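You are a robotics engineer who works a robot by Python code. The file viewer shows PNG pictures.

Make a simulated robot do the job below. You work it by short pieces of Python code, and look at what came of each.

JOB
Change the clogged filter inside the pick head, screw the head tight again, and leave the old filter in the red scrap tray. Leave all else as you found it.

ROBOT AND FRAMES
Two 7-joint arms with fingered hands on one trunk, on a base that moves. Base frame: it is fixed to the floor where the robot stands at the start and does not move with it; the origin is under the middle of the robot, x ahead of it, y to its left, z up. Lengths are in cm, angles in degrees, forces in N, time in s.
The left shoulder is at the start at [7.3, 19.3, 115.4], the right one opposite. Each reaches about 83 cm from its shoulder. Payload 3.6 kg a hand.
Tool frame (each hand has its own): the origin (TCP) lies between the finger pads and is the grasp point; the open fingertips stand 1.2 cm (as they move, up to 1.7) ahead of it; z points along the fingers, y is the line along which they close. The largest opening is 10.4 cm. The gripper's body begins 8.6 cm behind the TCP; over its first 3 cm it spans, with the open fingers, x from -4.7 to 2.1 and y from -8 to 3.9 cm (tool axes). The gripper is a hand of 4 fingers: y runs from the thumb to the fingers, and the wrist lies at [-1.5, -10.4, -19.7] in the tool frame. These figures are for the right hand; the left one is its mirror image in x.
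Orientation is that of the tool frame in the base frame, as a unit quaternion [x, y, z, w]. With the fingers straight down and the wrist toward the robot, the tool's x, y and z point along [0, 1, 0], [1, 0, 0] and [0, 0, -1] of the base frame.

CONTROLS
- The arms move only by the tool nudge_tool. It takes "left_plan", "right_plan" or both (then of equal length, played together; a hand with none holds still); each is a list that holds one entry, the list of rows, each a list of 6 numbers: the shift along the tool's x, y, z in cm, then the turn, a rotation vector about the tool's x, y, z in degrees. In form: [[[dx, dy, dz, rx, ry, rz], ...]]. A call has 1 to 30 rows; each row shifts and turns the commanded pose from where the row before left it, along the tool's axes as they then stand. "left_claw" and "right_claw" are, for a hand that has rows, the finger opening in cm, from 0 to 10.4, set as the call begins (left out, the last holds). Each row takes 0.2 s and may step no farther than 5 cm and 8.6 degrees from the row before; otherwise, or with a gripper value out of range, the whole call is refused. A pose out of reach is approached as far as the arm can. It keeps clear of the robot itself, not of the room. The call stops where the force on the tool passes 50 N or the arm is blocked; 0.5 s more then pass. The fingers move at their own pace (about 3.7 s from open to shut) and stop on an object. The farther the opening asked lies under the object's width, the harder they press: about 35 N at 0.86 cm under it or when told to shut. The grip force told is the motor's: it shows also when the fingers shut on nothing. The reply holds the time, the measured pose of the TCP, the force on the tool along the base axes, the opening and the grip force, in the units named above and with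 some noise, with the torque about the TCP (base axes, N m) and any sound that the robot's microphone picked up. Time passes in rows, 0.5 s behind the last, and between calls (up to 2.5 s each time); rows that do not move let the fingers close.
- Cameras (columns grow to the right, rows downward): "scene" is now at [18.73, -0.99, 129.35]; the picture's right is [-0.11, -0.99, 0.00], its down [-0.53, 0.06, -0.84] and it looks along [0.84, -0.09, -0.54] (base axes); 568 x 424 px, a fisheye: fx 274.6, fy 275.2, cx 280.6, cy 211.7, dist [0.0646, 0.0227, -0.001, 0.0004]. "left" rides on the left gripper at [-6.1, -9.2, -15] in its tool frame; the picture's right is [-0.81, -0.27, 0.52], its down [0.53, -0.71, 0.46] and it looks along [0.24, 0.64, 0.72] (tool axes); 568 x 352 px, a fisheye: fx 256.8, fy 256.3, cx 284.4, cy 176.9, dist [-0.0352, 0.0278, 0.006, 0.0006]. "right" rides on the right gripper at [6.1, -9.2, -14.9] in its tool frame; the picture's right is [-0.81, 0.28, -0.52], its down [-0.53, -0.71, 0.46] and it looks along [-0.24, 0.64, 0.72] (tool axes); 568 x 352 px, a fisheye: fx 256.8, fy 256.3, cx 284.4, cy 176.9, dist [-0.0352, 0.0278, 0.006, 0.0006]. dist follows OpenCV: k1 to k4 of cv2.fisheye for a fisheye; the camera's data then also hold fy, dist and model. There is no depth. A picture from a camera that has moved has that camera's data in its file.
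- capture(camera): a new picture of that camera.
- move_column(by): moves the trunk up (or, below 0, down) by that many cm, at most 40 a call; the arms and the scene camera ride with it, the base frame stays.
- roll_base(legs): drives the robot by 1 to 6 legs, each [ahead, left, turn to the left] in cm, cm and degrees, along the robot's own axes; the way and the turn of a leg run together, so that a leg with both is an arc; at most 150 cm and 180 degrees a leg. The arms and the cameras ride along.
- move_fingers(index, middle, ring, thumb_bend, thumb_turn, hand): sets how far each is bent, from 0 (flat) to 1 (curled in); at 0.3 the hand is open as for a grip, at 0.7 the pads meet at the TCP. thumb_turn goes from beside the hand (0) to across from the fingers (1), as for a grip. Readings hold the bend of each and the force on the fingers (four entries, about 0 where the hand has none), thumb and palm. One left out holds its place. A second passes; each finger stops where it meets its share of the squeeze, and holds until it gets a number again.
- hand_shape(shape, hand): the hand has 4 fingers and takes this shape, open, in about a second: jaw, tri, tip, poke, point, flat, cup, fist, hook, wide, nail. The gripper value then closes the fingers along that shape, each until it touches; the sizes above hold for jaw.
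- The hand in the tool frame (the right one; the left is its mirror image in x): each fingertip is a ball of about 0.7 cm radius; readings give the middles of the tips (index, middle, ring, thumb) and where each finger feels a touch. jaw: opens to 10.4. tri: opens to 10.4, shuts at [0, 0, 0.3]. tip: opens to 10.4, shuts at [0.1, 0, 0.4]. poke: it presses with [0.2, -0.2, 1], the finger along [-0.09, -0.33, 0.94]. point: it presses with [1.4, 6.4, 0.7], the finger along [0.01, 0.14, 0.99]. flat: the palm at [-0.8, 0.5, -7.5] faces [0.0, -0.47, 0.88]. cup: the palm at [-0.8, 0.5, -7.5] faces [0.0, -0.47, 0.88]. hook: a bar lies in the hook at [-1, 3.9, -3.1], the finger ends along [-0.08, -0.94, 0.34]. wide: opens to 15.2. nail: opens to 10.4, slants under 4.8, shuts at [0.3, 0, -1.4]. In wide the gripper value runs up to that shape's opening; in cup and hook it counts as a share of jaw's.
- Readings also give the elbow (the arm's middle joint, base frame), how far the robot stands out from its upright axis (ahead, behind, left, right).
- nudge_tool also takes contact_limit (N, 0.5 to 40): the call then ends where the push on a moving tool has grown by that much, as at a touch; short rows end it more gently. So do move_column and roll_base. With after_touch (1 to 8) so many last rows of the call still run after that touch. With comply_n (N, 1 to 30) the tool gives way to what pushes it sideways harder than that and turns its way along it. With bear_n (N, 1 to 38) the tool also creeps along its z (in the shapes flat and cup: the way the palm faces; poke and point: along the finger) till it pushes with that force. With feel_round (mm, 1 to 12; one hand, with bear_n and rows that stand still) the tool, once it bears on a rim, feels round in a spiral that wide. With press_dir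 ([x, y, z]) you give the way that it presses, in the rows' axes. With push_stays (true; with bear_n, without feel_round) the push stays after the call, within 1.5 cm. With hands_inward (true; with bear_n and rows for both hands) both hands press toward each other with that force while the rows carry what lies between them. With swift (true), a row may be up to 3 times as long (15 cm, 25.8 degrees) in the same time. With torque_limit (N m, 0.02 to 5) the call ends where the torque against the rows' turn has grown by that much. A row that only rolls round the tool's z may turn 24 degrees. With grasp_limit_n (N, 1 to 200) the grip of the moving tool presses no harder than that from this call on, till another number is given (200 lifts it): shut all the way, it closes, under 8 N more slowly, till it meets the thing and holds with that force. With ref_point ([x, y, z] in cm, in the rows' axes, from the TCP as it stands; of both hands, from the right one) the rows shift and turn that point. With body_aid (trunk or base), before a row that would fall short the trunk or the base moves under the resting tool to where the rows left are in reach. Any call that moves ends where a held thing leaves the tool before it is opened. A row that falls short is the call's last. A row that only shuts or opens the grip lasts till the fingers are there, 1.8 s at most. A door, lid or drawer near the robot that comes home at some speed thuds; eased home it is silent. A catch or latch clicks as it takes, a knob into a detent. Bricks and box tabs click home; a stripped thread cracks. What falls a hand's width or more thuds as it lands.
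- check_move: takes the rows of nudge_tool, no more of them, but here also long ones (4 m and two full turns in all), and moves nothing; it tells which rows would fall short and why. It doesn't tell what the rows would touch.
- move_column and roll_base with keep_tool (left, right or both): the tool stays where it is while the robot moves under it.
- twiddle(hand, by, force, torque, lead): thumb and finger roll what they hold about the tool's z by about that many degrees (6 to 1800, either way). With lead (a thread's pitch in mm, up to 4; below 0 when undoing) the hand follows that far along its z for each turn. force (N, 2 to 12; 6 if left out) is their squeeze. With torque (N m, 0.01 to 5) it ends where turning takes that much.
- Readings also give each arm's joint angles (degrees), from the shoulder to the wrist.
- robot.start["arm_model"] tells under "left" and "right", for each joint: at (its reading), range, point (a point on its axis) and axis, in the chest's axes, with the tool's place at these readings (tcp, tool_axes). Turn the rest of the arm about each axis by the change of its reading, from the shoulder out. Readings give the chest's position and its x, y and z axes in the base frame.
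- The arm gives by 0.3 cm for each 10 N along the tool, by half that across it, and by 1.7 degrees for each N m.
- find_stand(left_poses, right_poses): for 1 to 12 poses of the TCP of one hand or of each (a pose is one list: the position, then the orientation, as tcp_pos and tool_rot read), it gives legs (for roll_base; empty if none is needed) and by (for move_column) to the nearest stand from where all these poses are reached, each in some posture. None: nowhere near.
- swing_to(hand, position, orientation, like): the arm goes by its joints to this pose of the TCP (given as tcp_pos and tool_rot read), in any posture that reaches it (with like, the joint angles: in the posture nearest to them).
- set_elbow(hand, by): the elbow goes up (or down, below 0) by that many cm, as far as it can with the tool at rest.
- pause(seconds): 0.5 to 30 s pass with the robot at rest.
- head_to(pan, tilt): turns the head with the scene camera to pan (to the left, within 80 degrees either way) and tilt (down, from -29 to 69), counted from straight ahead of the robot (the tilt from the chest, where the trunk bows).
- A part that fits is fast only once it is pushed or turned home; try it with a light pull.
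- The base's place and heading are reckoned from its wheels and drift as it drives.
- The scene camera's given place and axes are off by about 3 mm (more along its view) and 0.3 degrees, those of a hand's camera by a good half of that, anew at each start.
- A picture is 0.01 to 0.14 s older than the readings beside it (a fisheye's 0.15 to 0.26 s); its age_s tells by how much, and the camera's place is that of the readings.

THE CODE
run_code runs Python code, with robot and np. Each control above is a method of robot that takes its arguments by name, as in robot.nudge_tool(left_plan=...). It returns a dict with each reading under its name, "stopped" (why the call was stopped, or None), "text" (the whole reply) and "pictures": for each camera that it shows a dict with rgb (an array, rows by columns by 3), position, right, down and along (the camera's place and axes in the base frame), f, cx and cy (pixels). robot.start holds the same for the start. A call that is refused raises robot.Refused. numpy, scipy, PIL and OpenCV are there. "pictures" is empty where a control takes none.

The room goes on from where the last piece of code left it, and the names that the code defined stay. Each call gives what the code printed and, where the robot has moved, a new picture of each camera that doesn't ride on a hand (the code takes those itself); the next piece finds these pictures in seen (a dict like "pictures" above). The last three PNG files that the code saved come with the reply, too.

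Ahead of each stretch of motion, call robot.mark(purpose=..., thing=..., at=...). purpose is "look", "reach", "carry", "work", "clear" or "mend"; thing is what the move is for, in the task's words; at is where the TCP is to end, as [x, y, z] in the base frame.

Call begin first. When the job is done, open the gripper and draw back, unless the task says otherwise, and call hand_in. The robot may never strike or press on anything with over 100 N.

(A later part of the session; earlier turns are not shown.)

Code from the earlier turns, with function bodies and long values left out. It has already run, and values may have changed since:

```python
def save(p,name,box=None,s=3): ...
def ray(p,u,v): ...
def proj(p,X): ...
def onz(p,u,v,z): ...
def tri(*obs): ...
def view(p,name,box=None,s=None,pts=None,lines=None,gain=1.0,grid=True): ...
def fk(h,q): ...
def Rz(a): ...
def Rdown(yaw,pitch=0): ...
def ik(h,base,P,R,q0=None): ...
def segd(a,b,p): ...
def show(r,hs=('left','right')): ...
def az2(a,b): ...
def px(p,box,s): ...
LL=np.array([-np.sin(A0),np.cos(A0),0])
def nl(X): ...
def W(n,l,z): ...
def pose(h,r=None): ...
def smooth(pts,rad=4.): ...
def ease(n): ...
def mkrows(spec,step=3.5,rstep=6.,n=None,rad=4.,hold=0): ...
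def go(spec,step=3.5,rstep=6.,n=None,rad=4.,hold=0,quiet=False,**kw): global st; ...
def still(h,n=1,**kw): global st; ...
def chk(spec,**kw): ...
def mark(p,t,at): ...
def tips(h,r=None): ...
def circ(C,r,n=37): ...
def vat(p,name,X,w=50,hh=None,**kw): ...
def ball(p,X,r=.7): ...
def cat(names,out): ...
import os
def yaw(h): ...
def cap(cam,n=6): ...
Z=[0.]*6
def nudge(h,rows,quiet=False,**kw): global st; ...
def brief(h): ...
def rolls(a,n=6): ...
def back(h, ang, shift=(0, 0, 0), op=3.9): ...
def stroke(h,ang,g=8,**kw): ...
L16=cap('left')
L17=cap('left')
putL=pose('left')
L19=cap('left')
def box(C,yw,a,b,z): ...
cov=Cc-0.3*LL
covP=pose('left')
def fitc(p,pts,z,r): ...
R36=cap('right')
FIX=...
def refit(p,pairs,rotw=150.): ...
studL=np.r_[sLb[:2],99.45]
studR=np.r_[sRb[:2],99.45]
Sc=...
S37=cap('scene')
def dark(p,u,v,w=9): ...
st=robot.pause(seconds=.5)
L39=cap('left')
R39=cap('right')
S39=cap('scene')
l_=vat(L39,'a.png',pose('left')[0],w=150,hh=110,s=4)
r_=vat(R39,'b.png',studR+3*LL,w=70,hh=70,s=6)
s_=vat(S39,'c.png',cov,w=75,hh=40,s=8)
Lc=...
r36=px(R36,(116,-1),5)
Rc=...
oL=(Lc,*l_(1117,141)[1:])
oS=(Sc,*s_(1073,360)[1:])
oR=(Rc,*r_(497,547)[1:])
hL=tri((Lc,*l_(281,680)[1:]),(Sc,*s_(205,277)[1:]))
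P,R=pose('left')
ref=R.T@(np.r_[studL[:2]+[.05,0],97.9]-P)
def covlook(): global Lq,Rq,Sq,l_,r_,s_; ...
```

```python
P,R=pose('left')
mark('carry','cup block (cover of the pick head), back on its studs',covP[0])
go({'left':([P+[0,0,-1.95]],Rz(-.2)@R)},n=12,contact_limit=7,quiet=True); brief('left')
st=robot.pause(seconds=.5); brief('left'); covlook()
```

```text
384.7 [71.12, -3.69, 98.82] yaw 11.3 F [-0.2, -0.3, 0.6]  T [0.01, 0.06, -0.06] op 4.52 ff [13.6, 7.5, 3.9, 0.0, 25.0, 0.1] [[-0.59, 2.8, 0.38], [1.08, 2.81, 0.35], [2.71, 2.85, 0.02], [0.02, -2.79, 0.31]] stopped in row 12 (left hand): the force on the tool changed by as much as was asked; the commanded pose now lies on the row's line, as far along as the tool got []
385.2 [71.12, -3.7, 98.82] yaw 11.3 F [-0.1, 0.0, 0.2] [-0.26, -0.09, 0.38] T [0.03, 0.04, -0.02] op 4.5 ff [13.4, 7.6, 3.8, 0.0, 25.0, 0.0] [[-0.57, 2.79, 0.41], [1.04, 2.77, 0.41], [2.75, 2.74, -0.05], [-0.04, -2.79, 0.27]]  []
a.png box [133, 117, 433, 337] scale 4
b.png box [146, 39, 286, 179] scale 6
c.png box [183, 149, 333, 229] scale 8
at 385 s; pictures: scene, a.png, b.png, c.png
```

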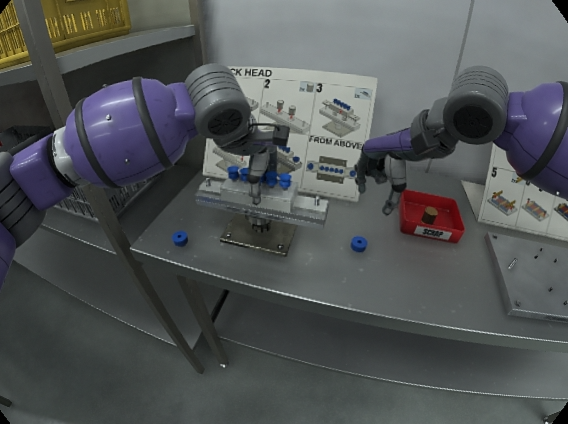

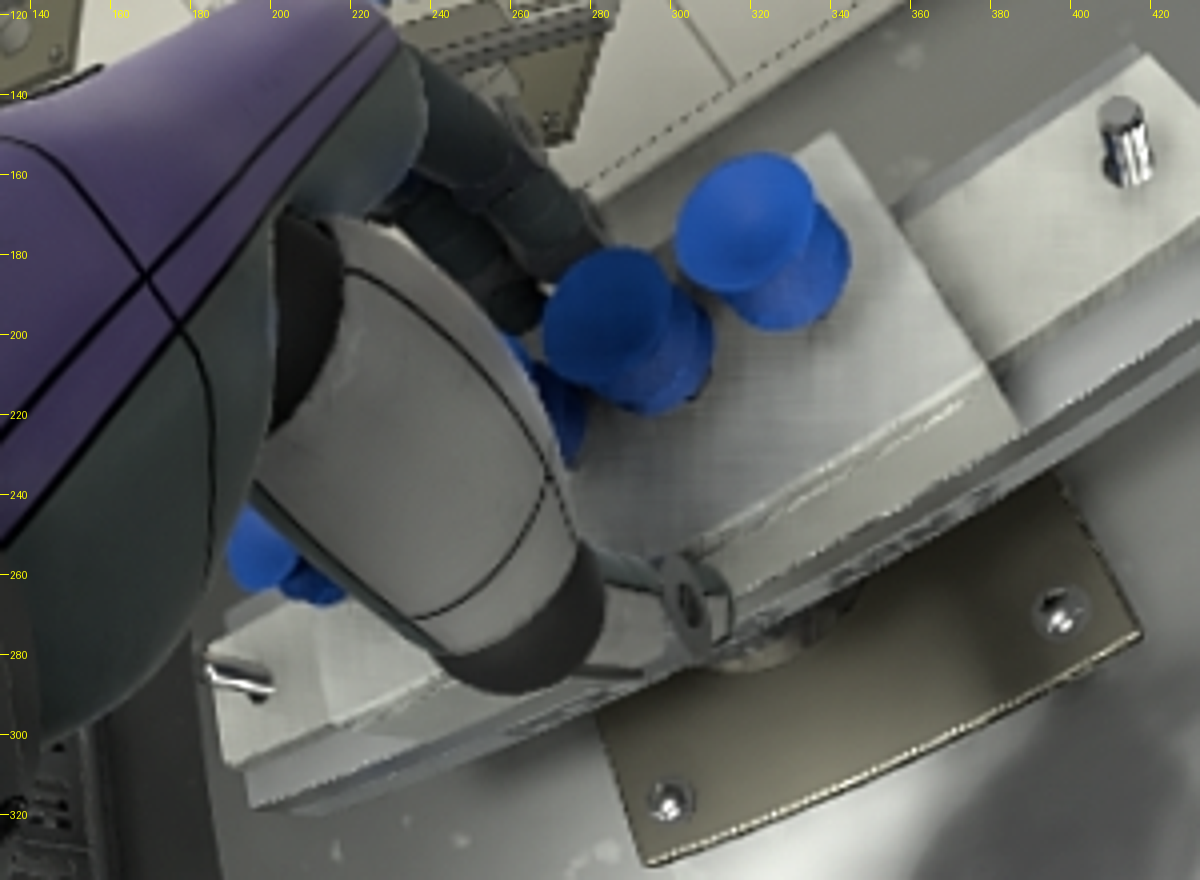

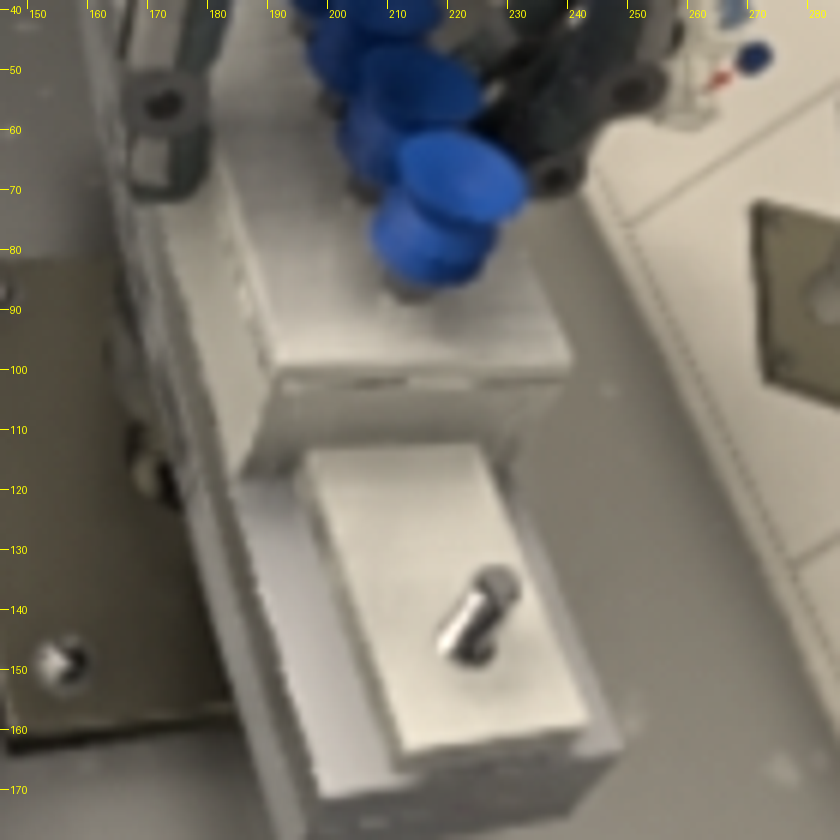

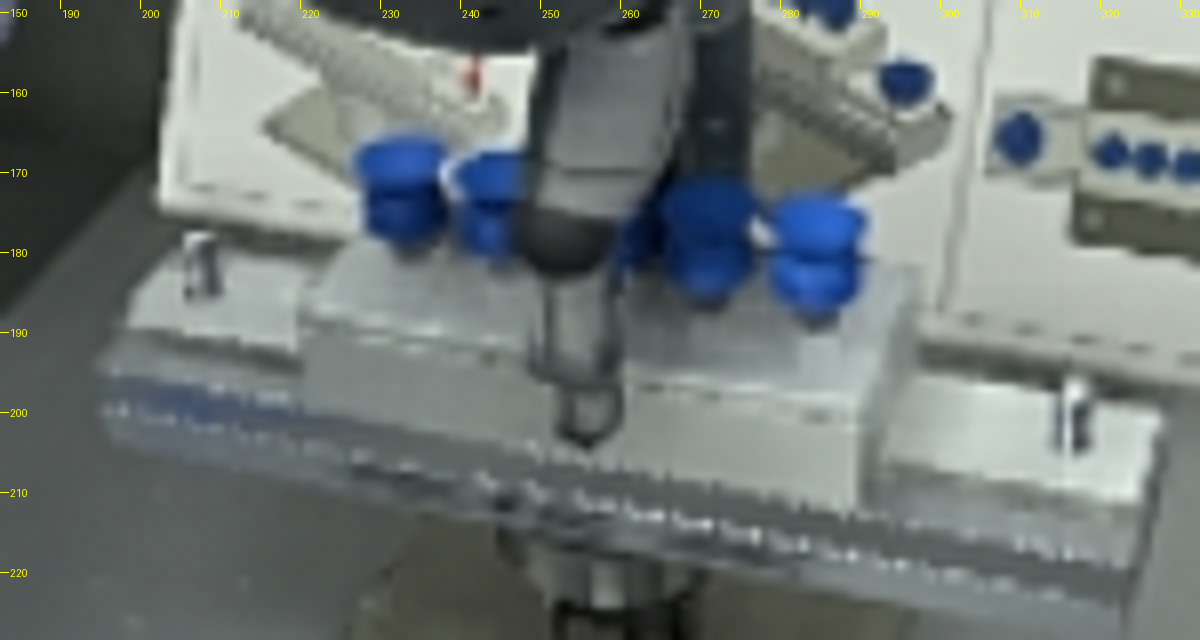

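```python
mark('clear','cup block (cover of the pick head)',pose('left')[0]+[0,0,7])
nudge('left',[Z],left_claw=7.6)
P=pose('left')[0]
mark('reach','left thumb nut',putL[0])
go({'left':([P+[0,0,7.5],putL[0]+[0,0,15],putL[0]+[0,0,5]],Rdown(55))},step=3.0,rad=4,quiet=True); brief('left')
st=robot.hand_shape(shape='tip',hand='left'); brief('left')
L40=cap('left');R40=cap('right');S40=cap('scene'); st40=st; T=tips('left')
nLt=onz(L19,286.8,228.8,putL[0][2]+.25); print(nLt,putL[0],np.round(dark(L19,287,229,9)[1:],2),np.round(dark(L17,287,229,9)[1:],2))
l_=vat(L40,'a.png',nLt+[0,0,2],w=60,s=7,pts=[T[0],T[3],nLt],lines=[circ(nLt,1.5)])
r_=vat(R40,'b.png',studR+6*LL,w=80,hh=85,s=5)
s_=vat(S40,'c.png',cov,w=75,hh=40,s=8)
```

```text
386.5 [71.13, -3.7, 98.81] yaw 11.4 F [0.4, -0.6, 0.2] [-0.06, 0.0, 0.26] T [0.02, 0.0, -0.05] op 7.66 ff [0.0, 0.0, 0.0, 0.1, 0.0, 0.0]   []
389.9 [59.77, 9.41, 95.12] yaw 54.6 F [0.7, -0.8, -1.0]  T [-0.02, -0.03, 0.0] op 7.65 ff [0.0, 0.0, 0.0, 0.0, 0.0, 0.0]   []
390.8 [59.75, 9.44, 95.15] yaw 54.4 F [0.0, 1.0, -0.7]  T [-0.02, 0.0, -0.02] op 9.81 ff [0.1, 0.0, 0.1, 0.1, 0.1, 0.0]   []
[59.57710475  9.12993203 90.33      ] [59.67  9.41 90.08] [286.81 230.45] [287.16 230.01]
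a.png box [245, 179, 365, 299] scale 7
b.png box [129, 2, 289, 172] scale 5
c.png box [183, 149, 333, 229] scale 8
at 391 s; pictures: scene, a.png, b.png, c.png
```

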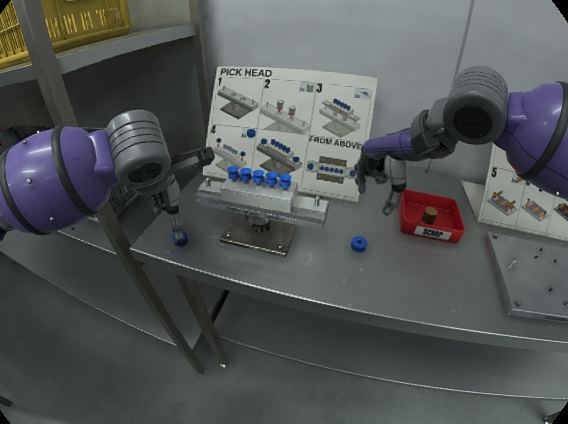

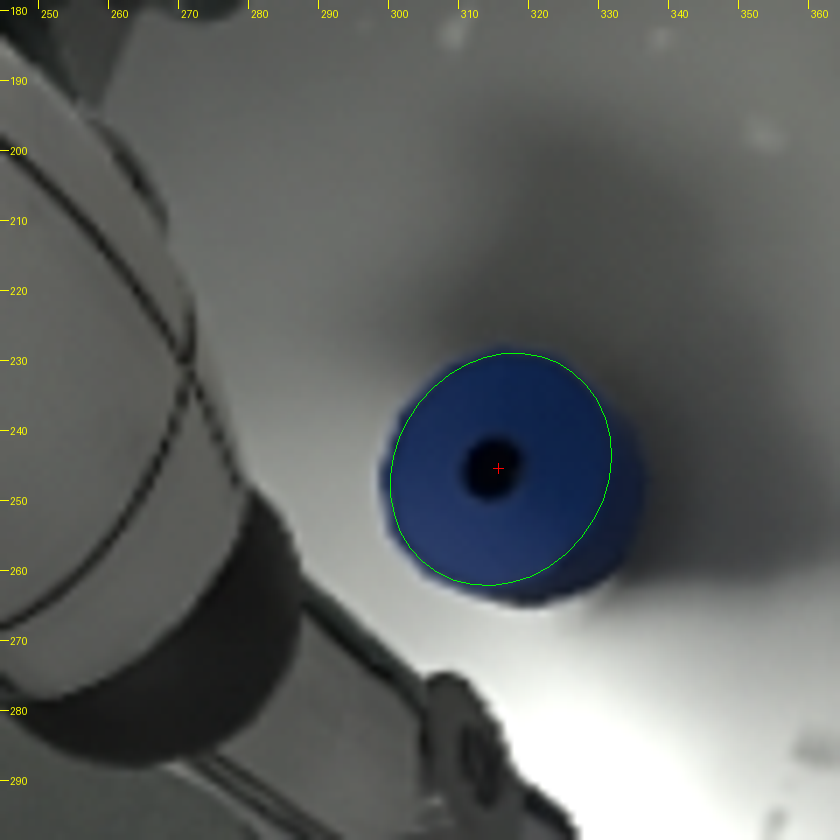

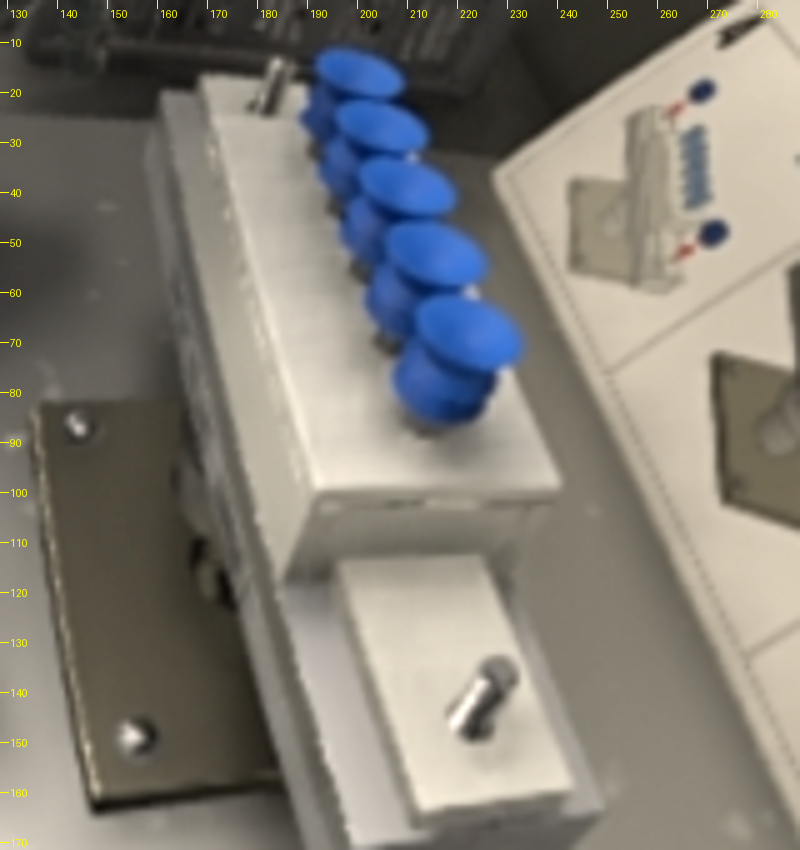

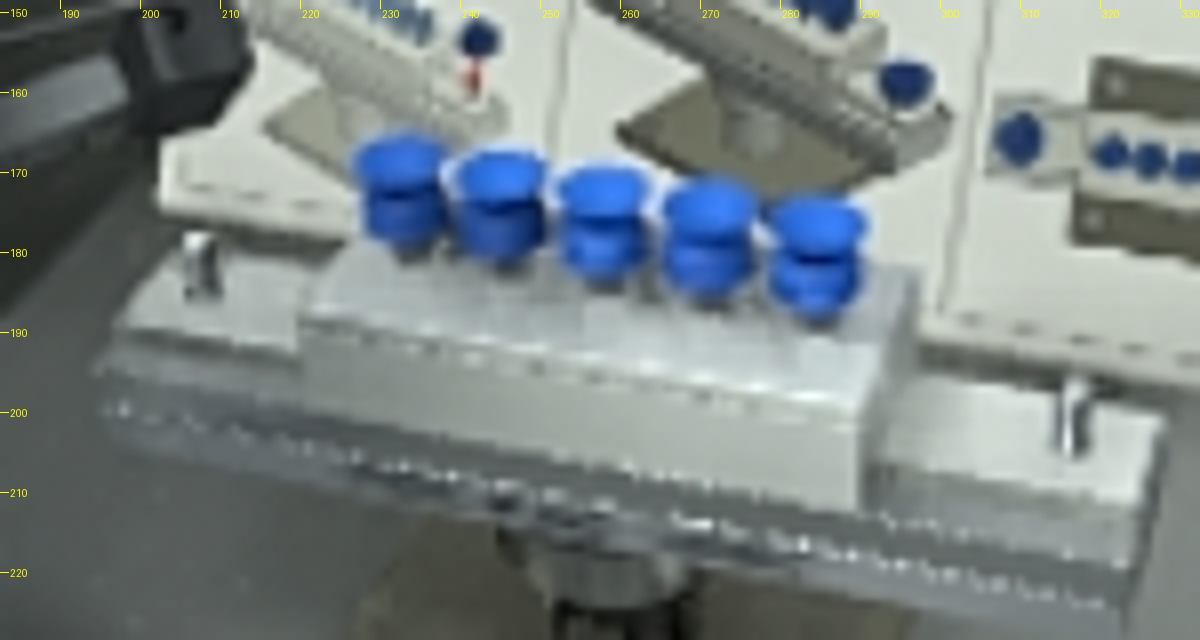

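```python
nLt=onz(*dark(L40,314.8,245.5,8),90.33); print(nLt)
tg=np.r_[(nLt[:2]*.7+putL[0][:2]*.3),90.12]
go({'left':([tg+[0,0,2],tg],Rdown(55))},n=10,contact_limit=4,left_claw=4.2,hold=3,quiet=True); brief('left')
L41=cap('left');T=tips('left'); print(np.round(dark(L41,287,228,10)[1:],2))
l_=vat(L41,'a.png',nLt,w=60,s=7,pts=[T[0],T[3],nLt],lines=[circ(nLt,1.5)])
```

```text
[59.56072119  9.18127779 90.33      ]
393.9 [59.55, 9.29, 89.97] yaw 55.1 F [-0.1, -0.9, 0.7] [-0.4, -0.78, -0.11] T [-0.03, 0.01, -0.03] op 4.05 ff [0.1, 0.0, 0.0, 0.0, 0.0, 0.0]   []
[284.49 227.07]
a.png box [224, 166, 344, 286] scale 7
at 394 s; pictures: scene, a.png
```

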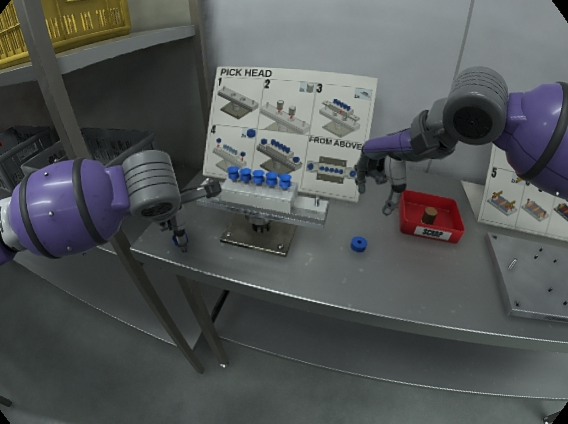

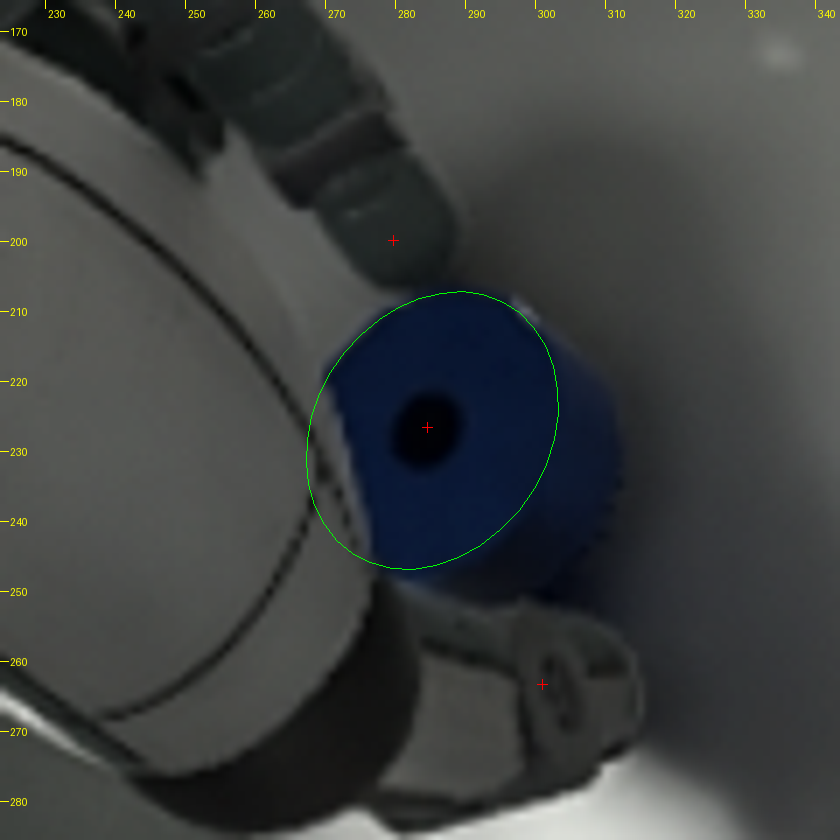

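```python
nudge('left',[Z,Z,Z],left_claw=0,grasp_limit_n=10)
if st['left_opening']>1.8 and min(st['left_finger forces'][0],st['left_finger forces'][4])>4:
    tg=np.array([68.8,7.5,101.7])
    mark('carry','left thumb nut, onto its stud',tg-[0,0,1.9])
    go({'left':([W(60.3,-1.2,104.5),tg+[0,0,2.8],tg],Rdown(75))},step=2.6,rad=3.5,hold=3,quiet=True); brief('left')
L42=cap('left');R42=cap('right');S42=cap('scene'); st42=st; T=tips('left'); print(np.round(dark(L42,286,228,10)[1:],2))
l_=vat(L42,'a.png',studL,w=90,hh=80,s=6,pts=[studL])
vat(R40,'b1.png',studL,w=25,s=14);r_=vat(R42,'b2.png',studL,w=25,s=14);cat(['b2.png','b1.png'],'b.png')
vat(S40,'b1.png',studL,w=25,s=14);s_=vat(S42,'b2.png',studL,w=25,s=14);cat(['b2.png','b1.png'],'c.png');os.remove('b1.png');os.remove('b2.png')
```

```text
395.9 [59.55, 9.3, 89.97] yaw 55.1 F [-0.3, 0.2, 0.4] [-0.12, 0.13, -0.05] T [0.0, -0.01, -0.01] op 2.48 ff [9.2, 0.0, 0.0, 0.0, 9.2, 0.0] [[0.02, 1.62, 0.27], None, None, [0.09, -1.41, 0.29]]  []
399.2 [68.71, 7.41, 101.58] yaw 75.3 F [0.2, 0.7, 0.4] [0.13, -0.23, -0.23] T [0.03, 0.04, 0.0] op 2.48 ff [9.3, 0.1, 0.1, 0.0, 9.3, 0.1] [[0.02, 1.58, 0.42], None, None, [0.17, -1.45, 0.25]]  []
[284.58 228.31]
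a.png box [210, 159, 390, 319] scale 6
b1.png box [157, -13, 207, 37] scale 14
b2.png box [157, -12, 207, 38] scale 14
b1.png box [179, 153, 229, 203] scale 14
b2.png box [179, 153, 229, 203] scale 14
at 399 s; pictures: scene, a.png, b.png, c.png
```

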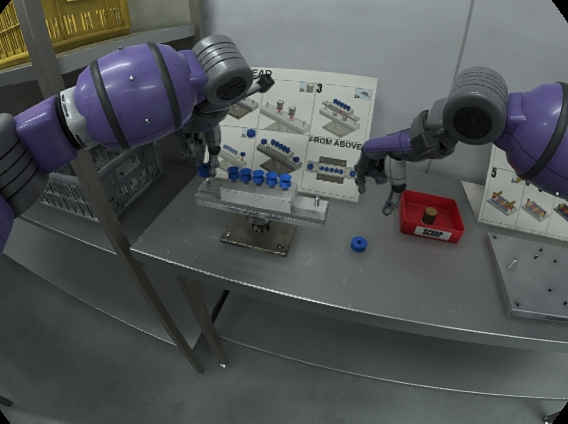

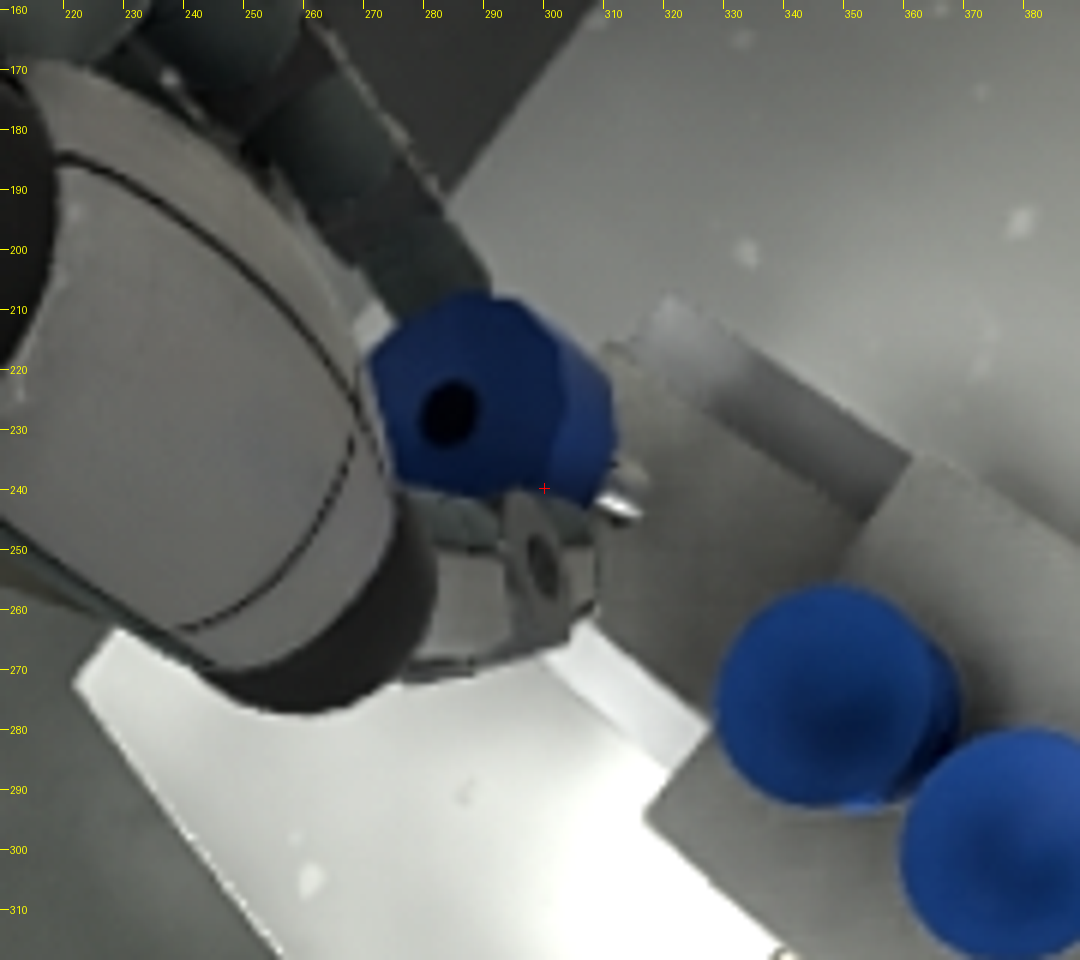

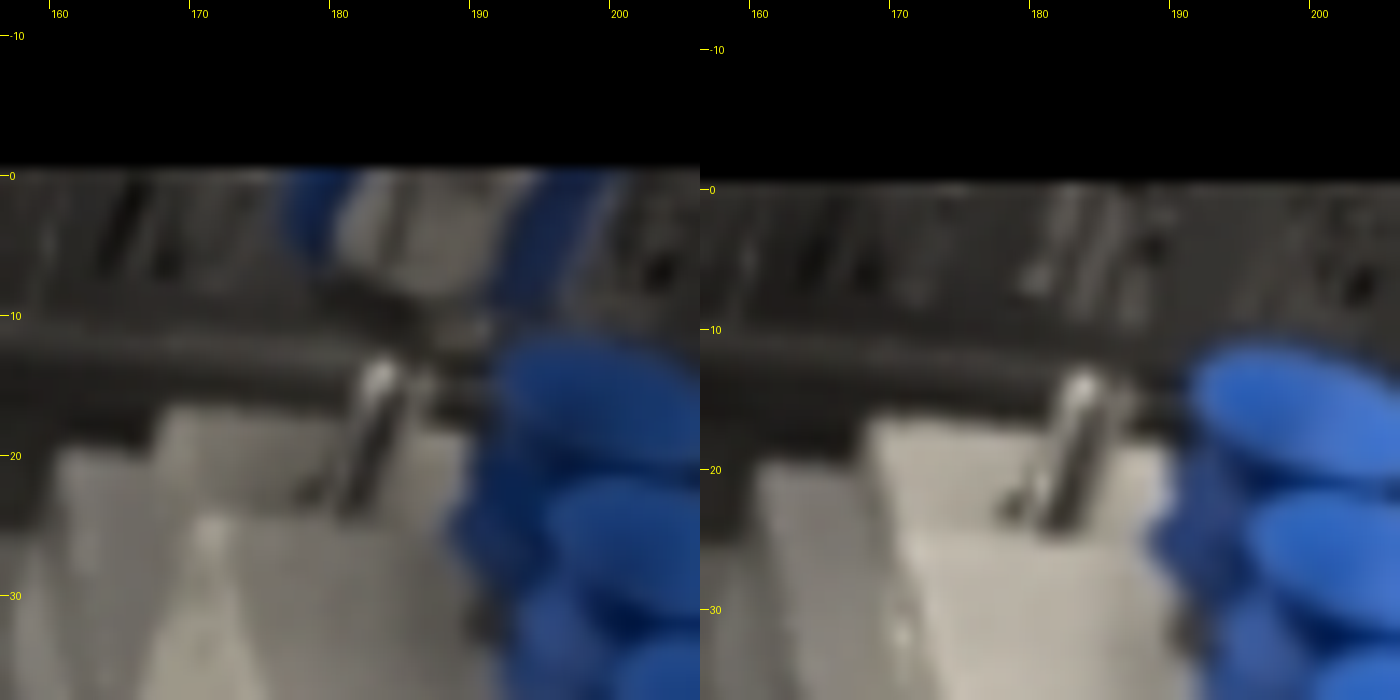

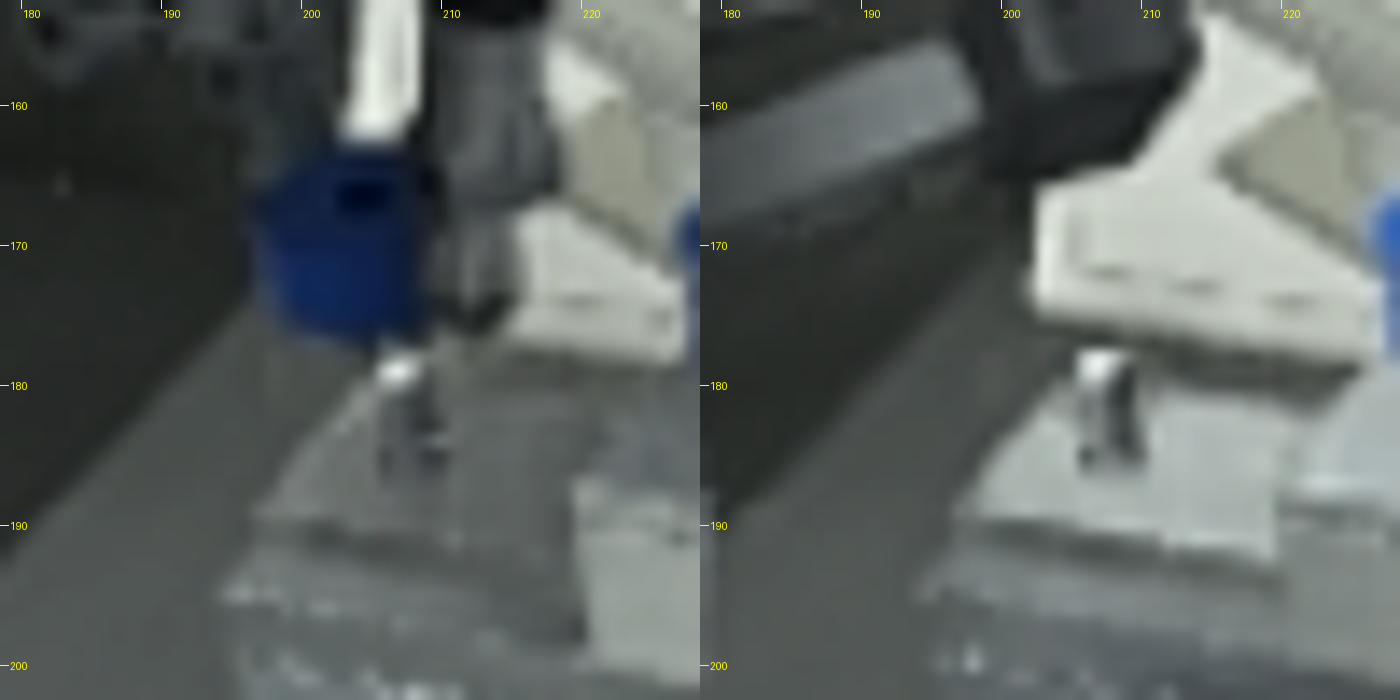

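```python
l16=px(L16,(198,143),5)
ax16=onz(*dark(L16,287.5,228.7,9),100.2)
F16=[(onz(*l16(573,313),97.15),l_(668,295)),(onz(*l16(80,663),88.6),l_(72,684)),(onz(*l16(685,278),88.6),l_(746,253)),(onz(*l16(278,828),88.6),l_(310,880)),(onz(*l16(793,443),99.65),l_(914,455)),(onz(*l16(549,769),99.65),l_(642,815)),(np.r_[ax16[:2],97.8],l_(618,490))]
Lc=refit(L42,F16)
h=dark(L42,284.6,228.3,9)[1:]
print('axis',ax16,'nut',onz(Lc,*h,101.94+Lc['position'][2]-L42['position'][2]),'raw',onz(L42,*h,101.94),onz(*l_(618,490),97.8))
# head camera: nut's hole against the stud's axis
Sd=dict(S42); u,v=proj(S42,np.r_[ax16[:2],99.45]); o=s_(403,362); Sd['cx']+=o[1]-u; Sd['cy']+=o[2]-v
t=tri((Lc,*h),(Sd,*s_(365,197)[1:])); print(t,t[0]-ax16)
```

```text
refit [-0.08  0.09  0.2 ] [-0.64 -0.21 -0.02] res 4.3
axis [ 68.92715047   7.43701032 100.2       ] nut [ 68.69683727   7.24361446 102.13780881] raw [ 68.69014631   7.40074979 101.94      ] [69.02348307  7.42403205 97.8       ]
(array([ 68.69,   7.24, 102.27]), [0.08, 0.08]) [-0.23715047 -0.19701032  2.07      ]
at 399 s; pictures: none, as the robot has not moved
```

```python
def shifted(p,X,uv):
    q=dict(p); u,v=proj(p,X); q['cx']+=uv[0]-u; q['cy']+=uv[1]-v; return q
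A=np.r_[ax16[:2],0]; zz=lambda z:A+[0,0,z]
Rd=shifted(R42,zz(99.45),r_(398,372)[1:])
mod=lambda zt:[circ(zz(zt),1.55),circ(zz(zt-1.3),1.55),circ(zz(zt),.4),circ(zz(99.45),.3),circ(zz(97.8),.3)]
vat(Rd,'a.png',zz(99),w=20,hh=16,s=22,lines=mod(101.94),gain=2.4)
vat(Sd,'b.png',zz(100),w=20,hh=18,s=20,lines=mod(101.94),gain=1.8)
vat(L42,'c.png',zz(100),w=40,hh=35,s=12,lines=mod(101.94),gain=1.8)
print(onz(L17,287.2,230,103.07+.25),onz(L17,319.3,245.6,97.8))
```

```text
a.png box [163, 0, 203, 32] scale 22
b.png box [186, 158, 226, 194] scale 20
c.png box [259, 198, 339, 268] scale 12
[ 68.90720311   7.32938625 103.32      ] [69.12631217  7.53536328 97.8       ]
at 399 s; pictures: a.png, b.png, c.png
```

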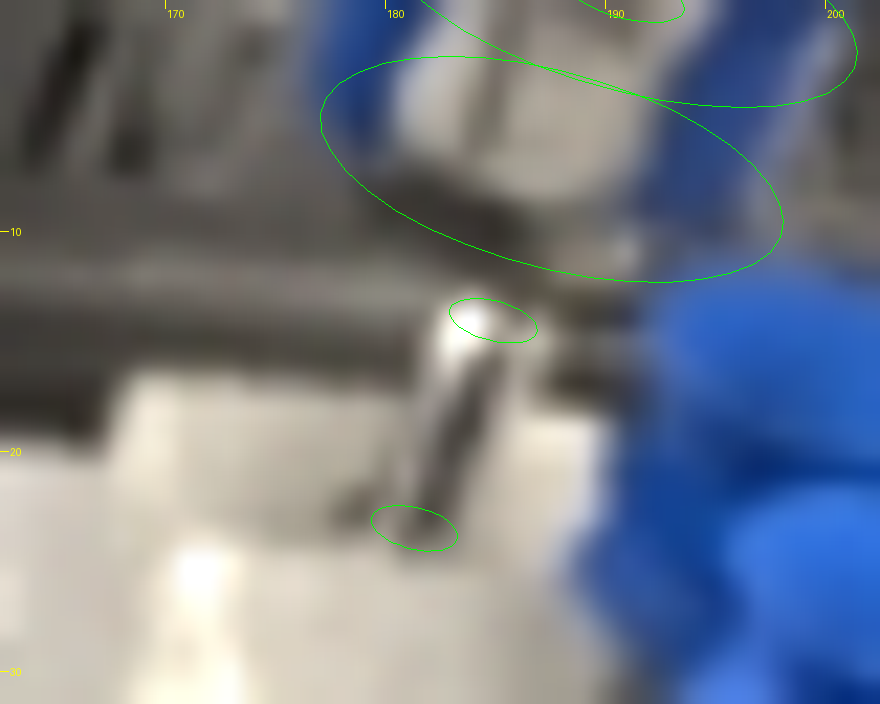

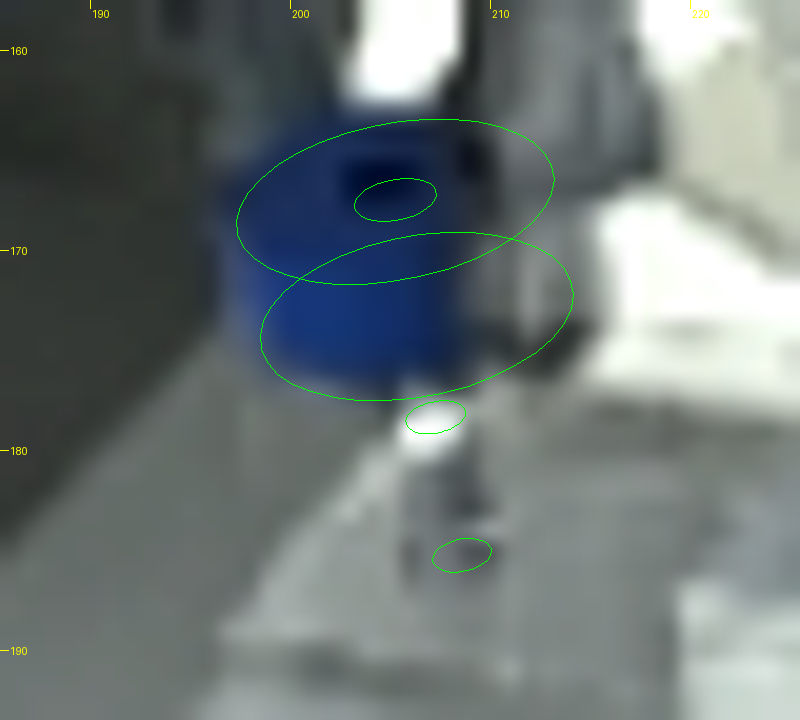

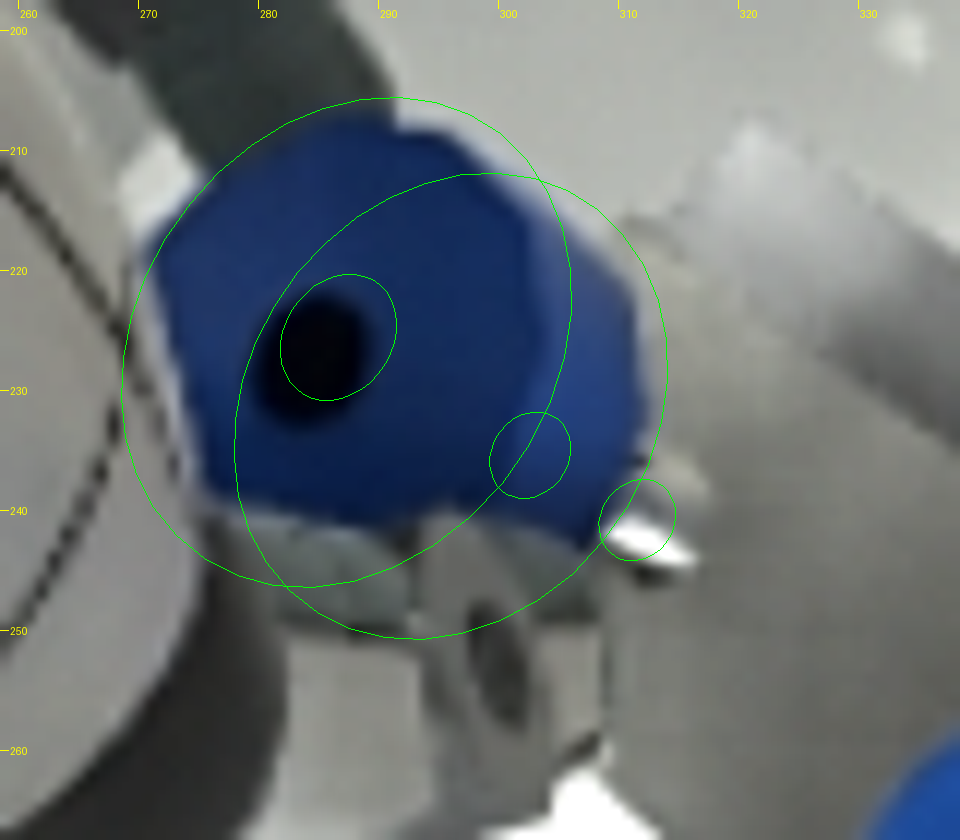

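```python
P=pose('left')[0]; d=np.array([.19,-.04,0])
go({'left':([P+d+[0,0,-.1],P+d+[0,0,-2.2]],None)},n=18,rad=.1,contact_limit=2.5,quiet=True); brief('left')
st=robot.pause(seconds=.5); brief('left')
def nutlookL():
    global Lq,Rq,Sq,l_,r_,s_
    Lq=cap('left');Rq=cap('right');Sq=cap('scene'); zt=st['left_tcp_pos'][2]+.36; print(np.round(dark(Lq,286,228,10)[1:],2))
    for q,dd in ((Rq,Rd),(Sq,Sd)): q['cx'],q['cy']=dd['cx'],dd['cy']
    r_=vat(Rq,'a.png',zz(99),w=20,hh=16,s=18,lines=mod(zt),gain=2.2)
    s_=vat(Sq,'b.png',zz(100),w=20,hh=18,s=16,lines=mod(zt),gain=1.8)
    l_=vat(Lq,'c.png',zz(100),w=50,hh=45,s=8,gain=1.8)
nutlookL()
```

```text
401.7 [68.91, 7.35, 100.96] yaw 75.3 F [-0.5, 0.5, 1.4]  T [-0.02, 0.01, 0.02] op 2.48 ff [10.1, 0.0, 0.0, 0.0, 9.1, 0.0] [[-0.04, 1.59, 0.39], None, None, [0.1, -1.45, 0.31]] stopped in row 10 (left hand): the force on the tool changed by as much as was asked; the commanded pose now lies on the row's line, as far along as the tool got []
402.2 [68.91, 7.36, 100.96] yaw 75.3 F [-0.3, 1.4, 1.0] [0.93, 0.62, 1.1] T [0.02, 0.0, -0.02] op 2.48 ff [9.9, 0.0, 0.0, 0.1, 9.1, 0.1] [[0.03, 1.61, 0.44], None, None, [0.15, -1.49, 0.32]]  []
[284.45 227.88]
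a.png box [164, 0, 204, 32] scale 18
b.png box [186, 158, 226, 194] scale 16
c.png box [243, 186, 343, 276] scale 8
at 402 s; pictures: scene, a.png, b.png, c.png
```

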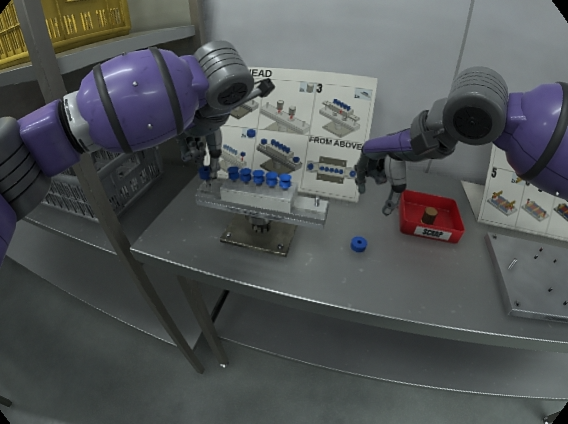

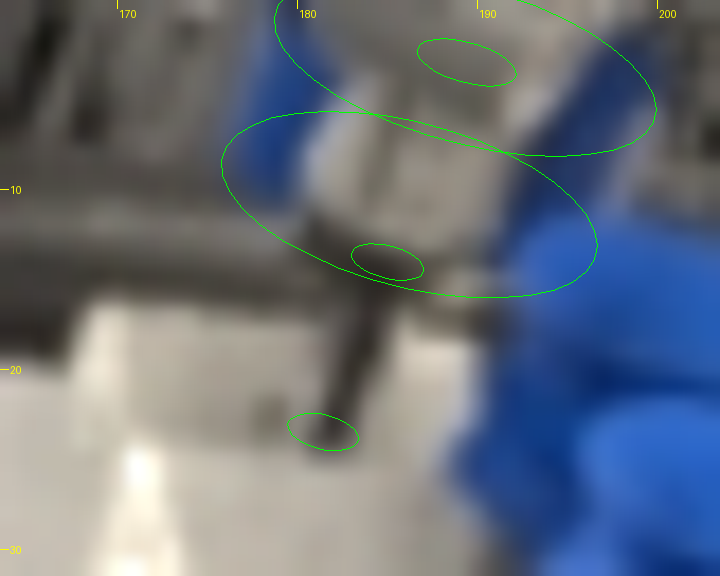

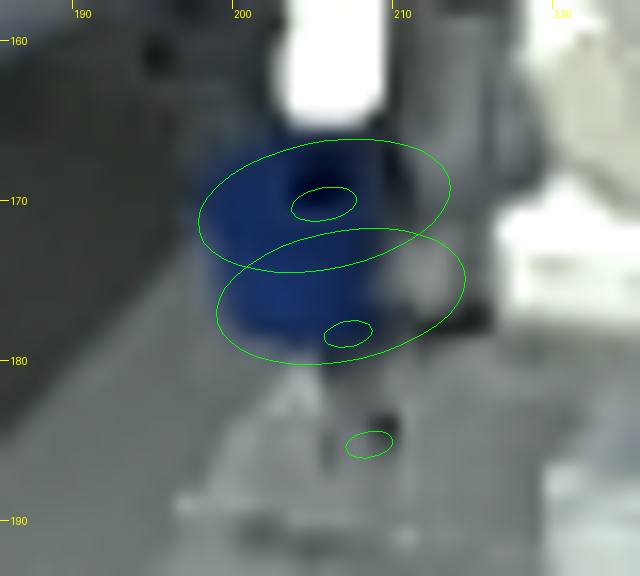

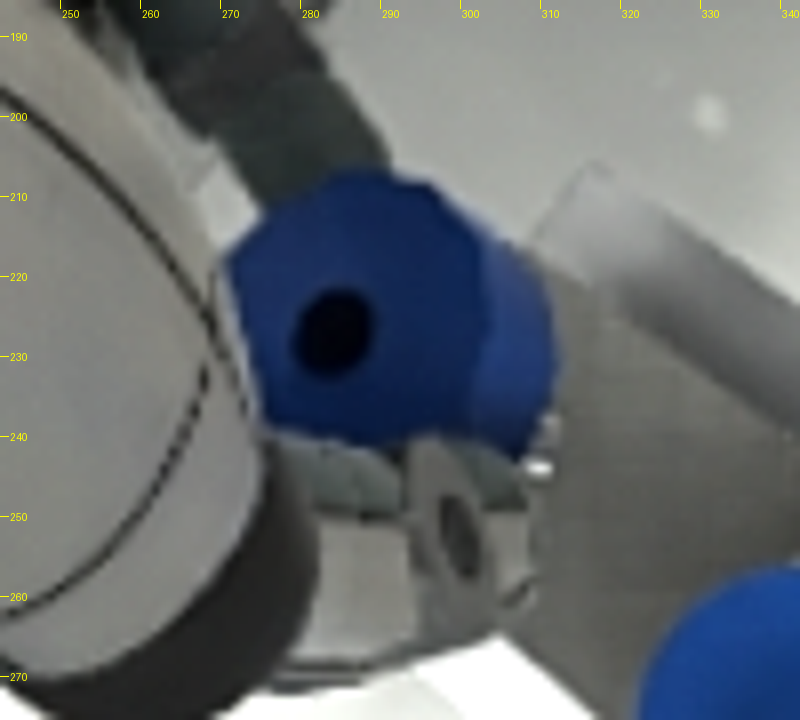

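```python
R=pose('left')[1]; f=lambda v:list(R.T@np.array(v))+[0,0,0]
nudge('left',[f([.025,.06,0]),f([.025,.06,-.01]),f([.0,.04,-.03])]+[f([0,0,-.08])]*3+[f([0,0,-.14])]*9,contact_limit=3)
st=robot.pause(seconds=.6); brief('left'); nutlookL()
```

```text
405.7 [68.93, 7.49, 99.77] yaw 75.3 F [0.6, 0.5, 0.2]  T [0.03, 0.0, -0.03] op 2.49 ff [9.4, 0.0, 0.0, 0.0, 9.4, 0.1] [[-0.02, 1.55, 0.39], None, None, [0.14, -1.42, 0.29]] stopped in row 15 (left hand): the force on the tool changed by as much as was asked; the commanded pose now lies on the row's line, as far along as the tool got []
406.3 [68.93, 7.49, 99.77] yaw 75.3 F [0.4, 0.2, 0.7] [-0.08, 0.01, 1.27] T [0.02, 0.03, -0.01] op 2.49 ff [9.6, 0.1, 0.1, 0.0, 9.4, 0.0] [[0.0, 1.61, 0.33], None, None, [0.08, -1.33, 0.31]]  []
[284.23 227.89]
a.png box [163, 0, 203, 32] scale 18
b.png box [186, 158, 226, 194] scale 16
c.png box [234, 183, 334, 273] scale 8
at 406 s; pictures: scene, a.png, b.png, c.png
```

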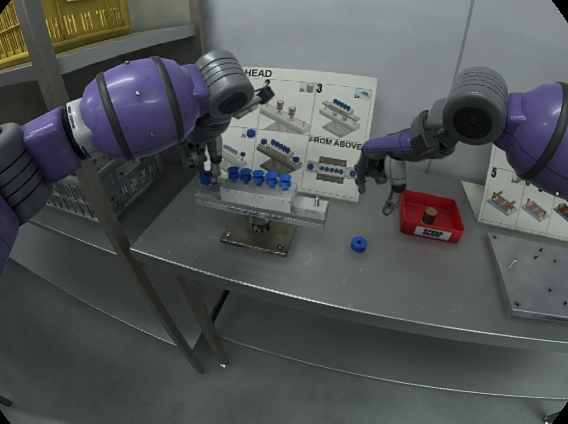

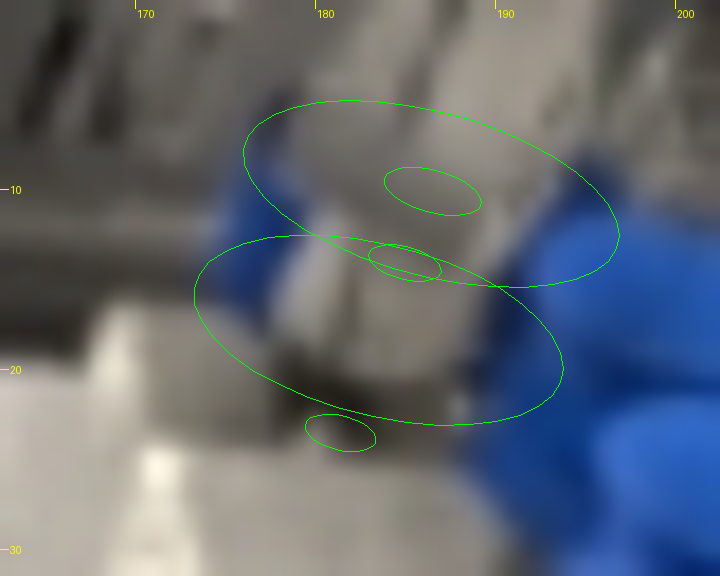

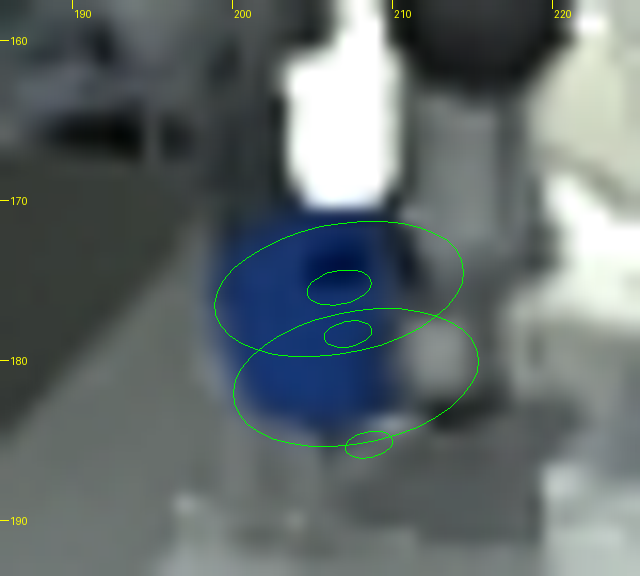

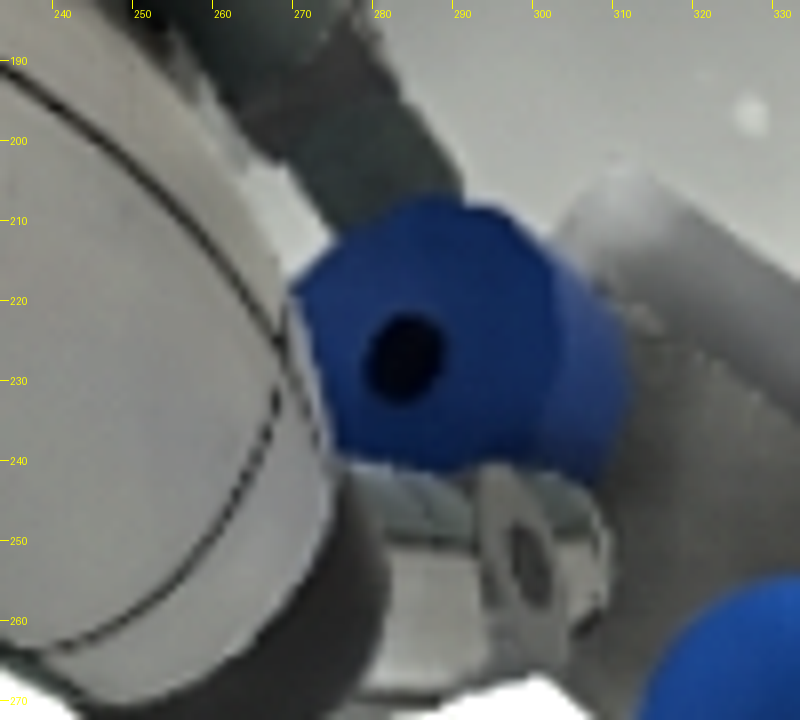

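```python
mark('work','left thumb nut, screwed down',[68.93,7.49,99.35])
def strokeT(h,ang,g=9,push=0.,tl=.12,first=False):
    rows=([] if first else [Z])+[[0,0,push,0,0,3]]+rolls(ang-3,6)
    return nudge(h,rows,**{h+'_claw':0},grasp_limit_n=g,contact_limit=15,torque_limit=tl)
totL=0
for i in range(6):
    if i and back('left',-78,(0,0,.06-.022)): brief('left'); break
    y0=yaw('left'); s=strokeT('left',78,g=10,push=.06 if i else .04,first=(i==0)); totL+=y0-yaw('left')
    if s: break
print(totL); nutlookL()
```

```text
408.2 [68.87, 7.53, 99.72] yaw -3.1 F [-4.2, -1.0, 0.7]  T [-0.01, 0.01, 0.04] op 2.5 ff [7.4, 0.0, 0.0, 0.1, 10.9, 0.1] [[-0.12, 1.49, 0.42], None, None, [0.07, -1.53, 0.3]]  []
413.9 [68.87, 7.55, 99.63] yaw -3.1 F [-5.8, -2.0, 1.4]  T [0.05, 0.07, 0.03] op 2.74 ff [5.8, 0.0, 0.0, 0.1, 11.1, 0.1] [[0.02, 1.49, 0.41], None, None, [0.02, -1.54, 0.2]]  []
420.2 [68.78, 7.56, 99.66] yaw -2.6 F [-4.4, 0.0, 0.8]  T [-0.03, 0.02, 0.02] op 2.64 ff [6.8, 0.0, 0.0, 0.0, 11.2, 0.0] [[-0.07, 1.43, 0.31], None, None, [-0.26, -1.62, 0.29]]  []
426.1 [68.88, 7.62, 99.64] yaw -2.8 F [-0.8, -0.6, 0.7]  T [0.02, 0.02, 0.03] op 2.35 ff [8.7, 0.0, 0.1, 0.1, 9.9, 0.0] [[-0.11, 1.33, 0.31], None, None, [0.0, -1.57, 0.33]]  []
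431.6 [68.96, 7.4, 99.8] yaw -2.8 F [-1.9, -1.9, 1.5]  T [-0.01, 0.1, 0.01] op 2.42 ff [7.6, 0.1, 0.1, 0.1, 10.7, 0.1] [[0.14, 1.42, 0.41], None, None, [0.09, -1.72, 0.22]]  []
437.2 [68.86, 7.44, 99.57] yaw -2.8 F [-2.5, -0.5, 0.0]  T [0.01, 0.03, 0.07] op 2.34 ff [7.8, 0.1, 0.0, 0.0, 10.9, 0.1] [[0.11, 1.4, 0.36], None, None, [-0.13, -1.58, 0.25]]  []
468.411950513363
[284.37 229.87]
a.png box [164, 0, 204, 32] scale 18
b.png box [187, 158, 227, 194] scale 16
c.png box [232, 180, 332, 270] scale 8
at 437 s; pictures: scene, a.png, b.png, c.png
```

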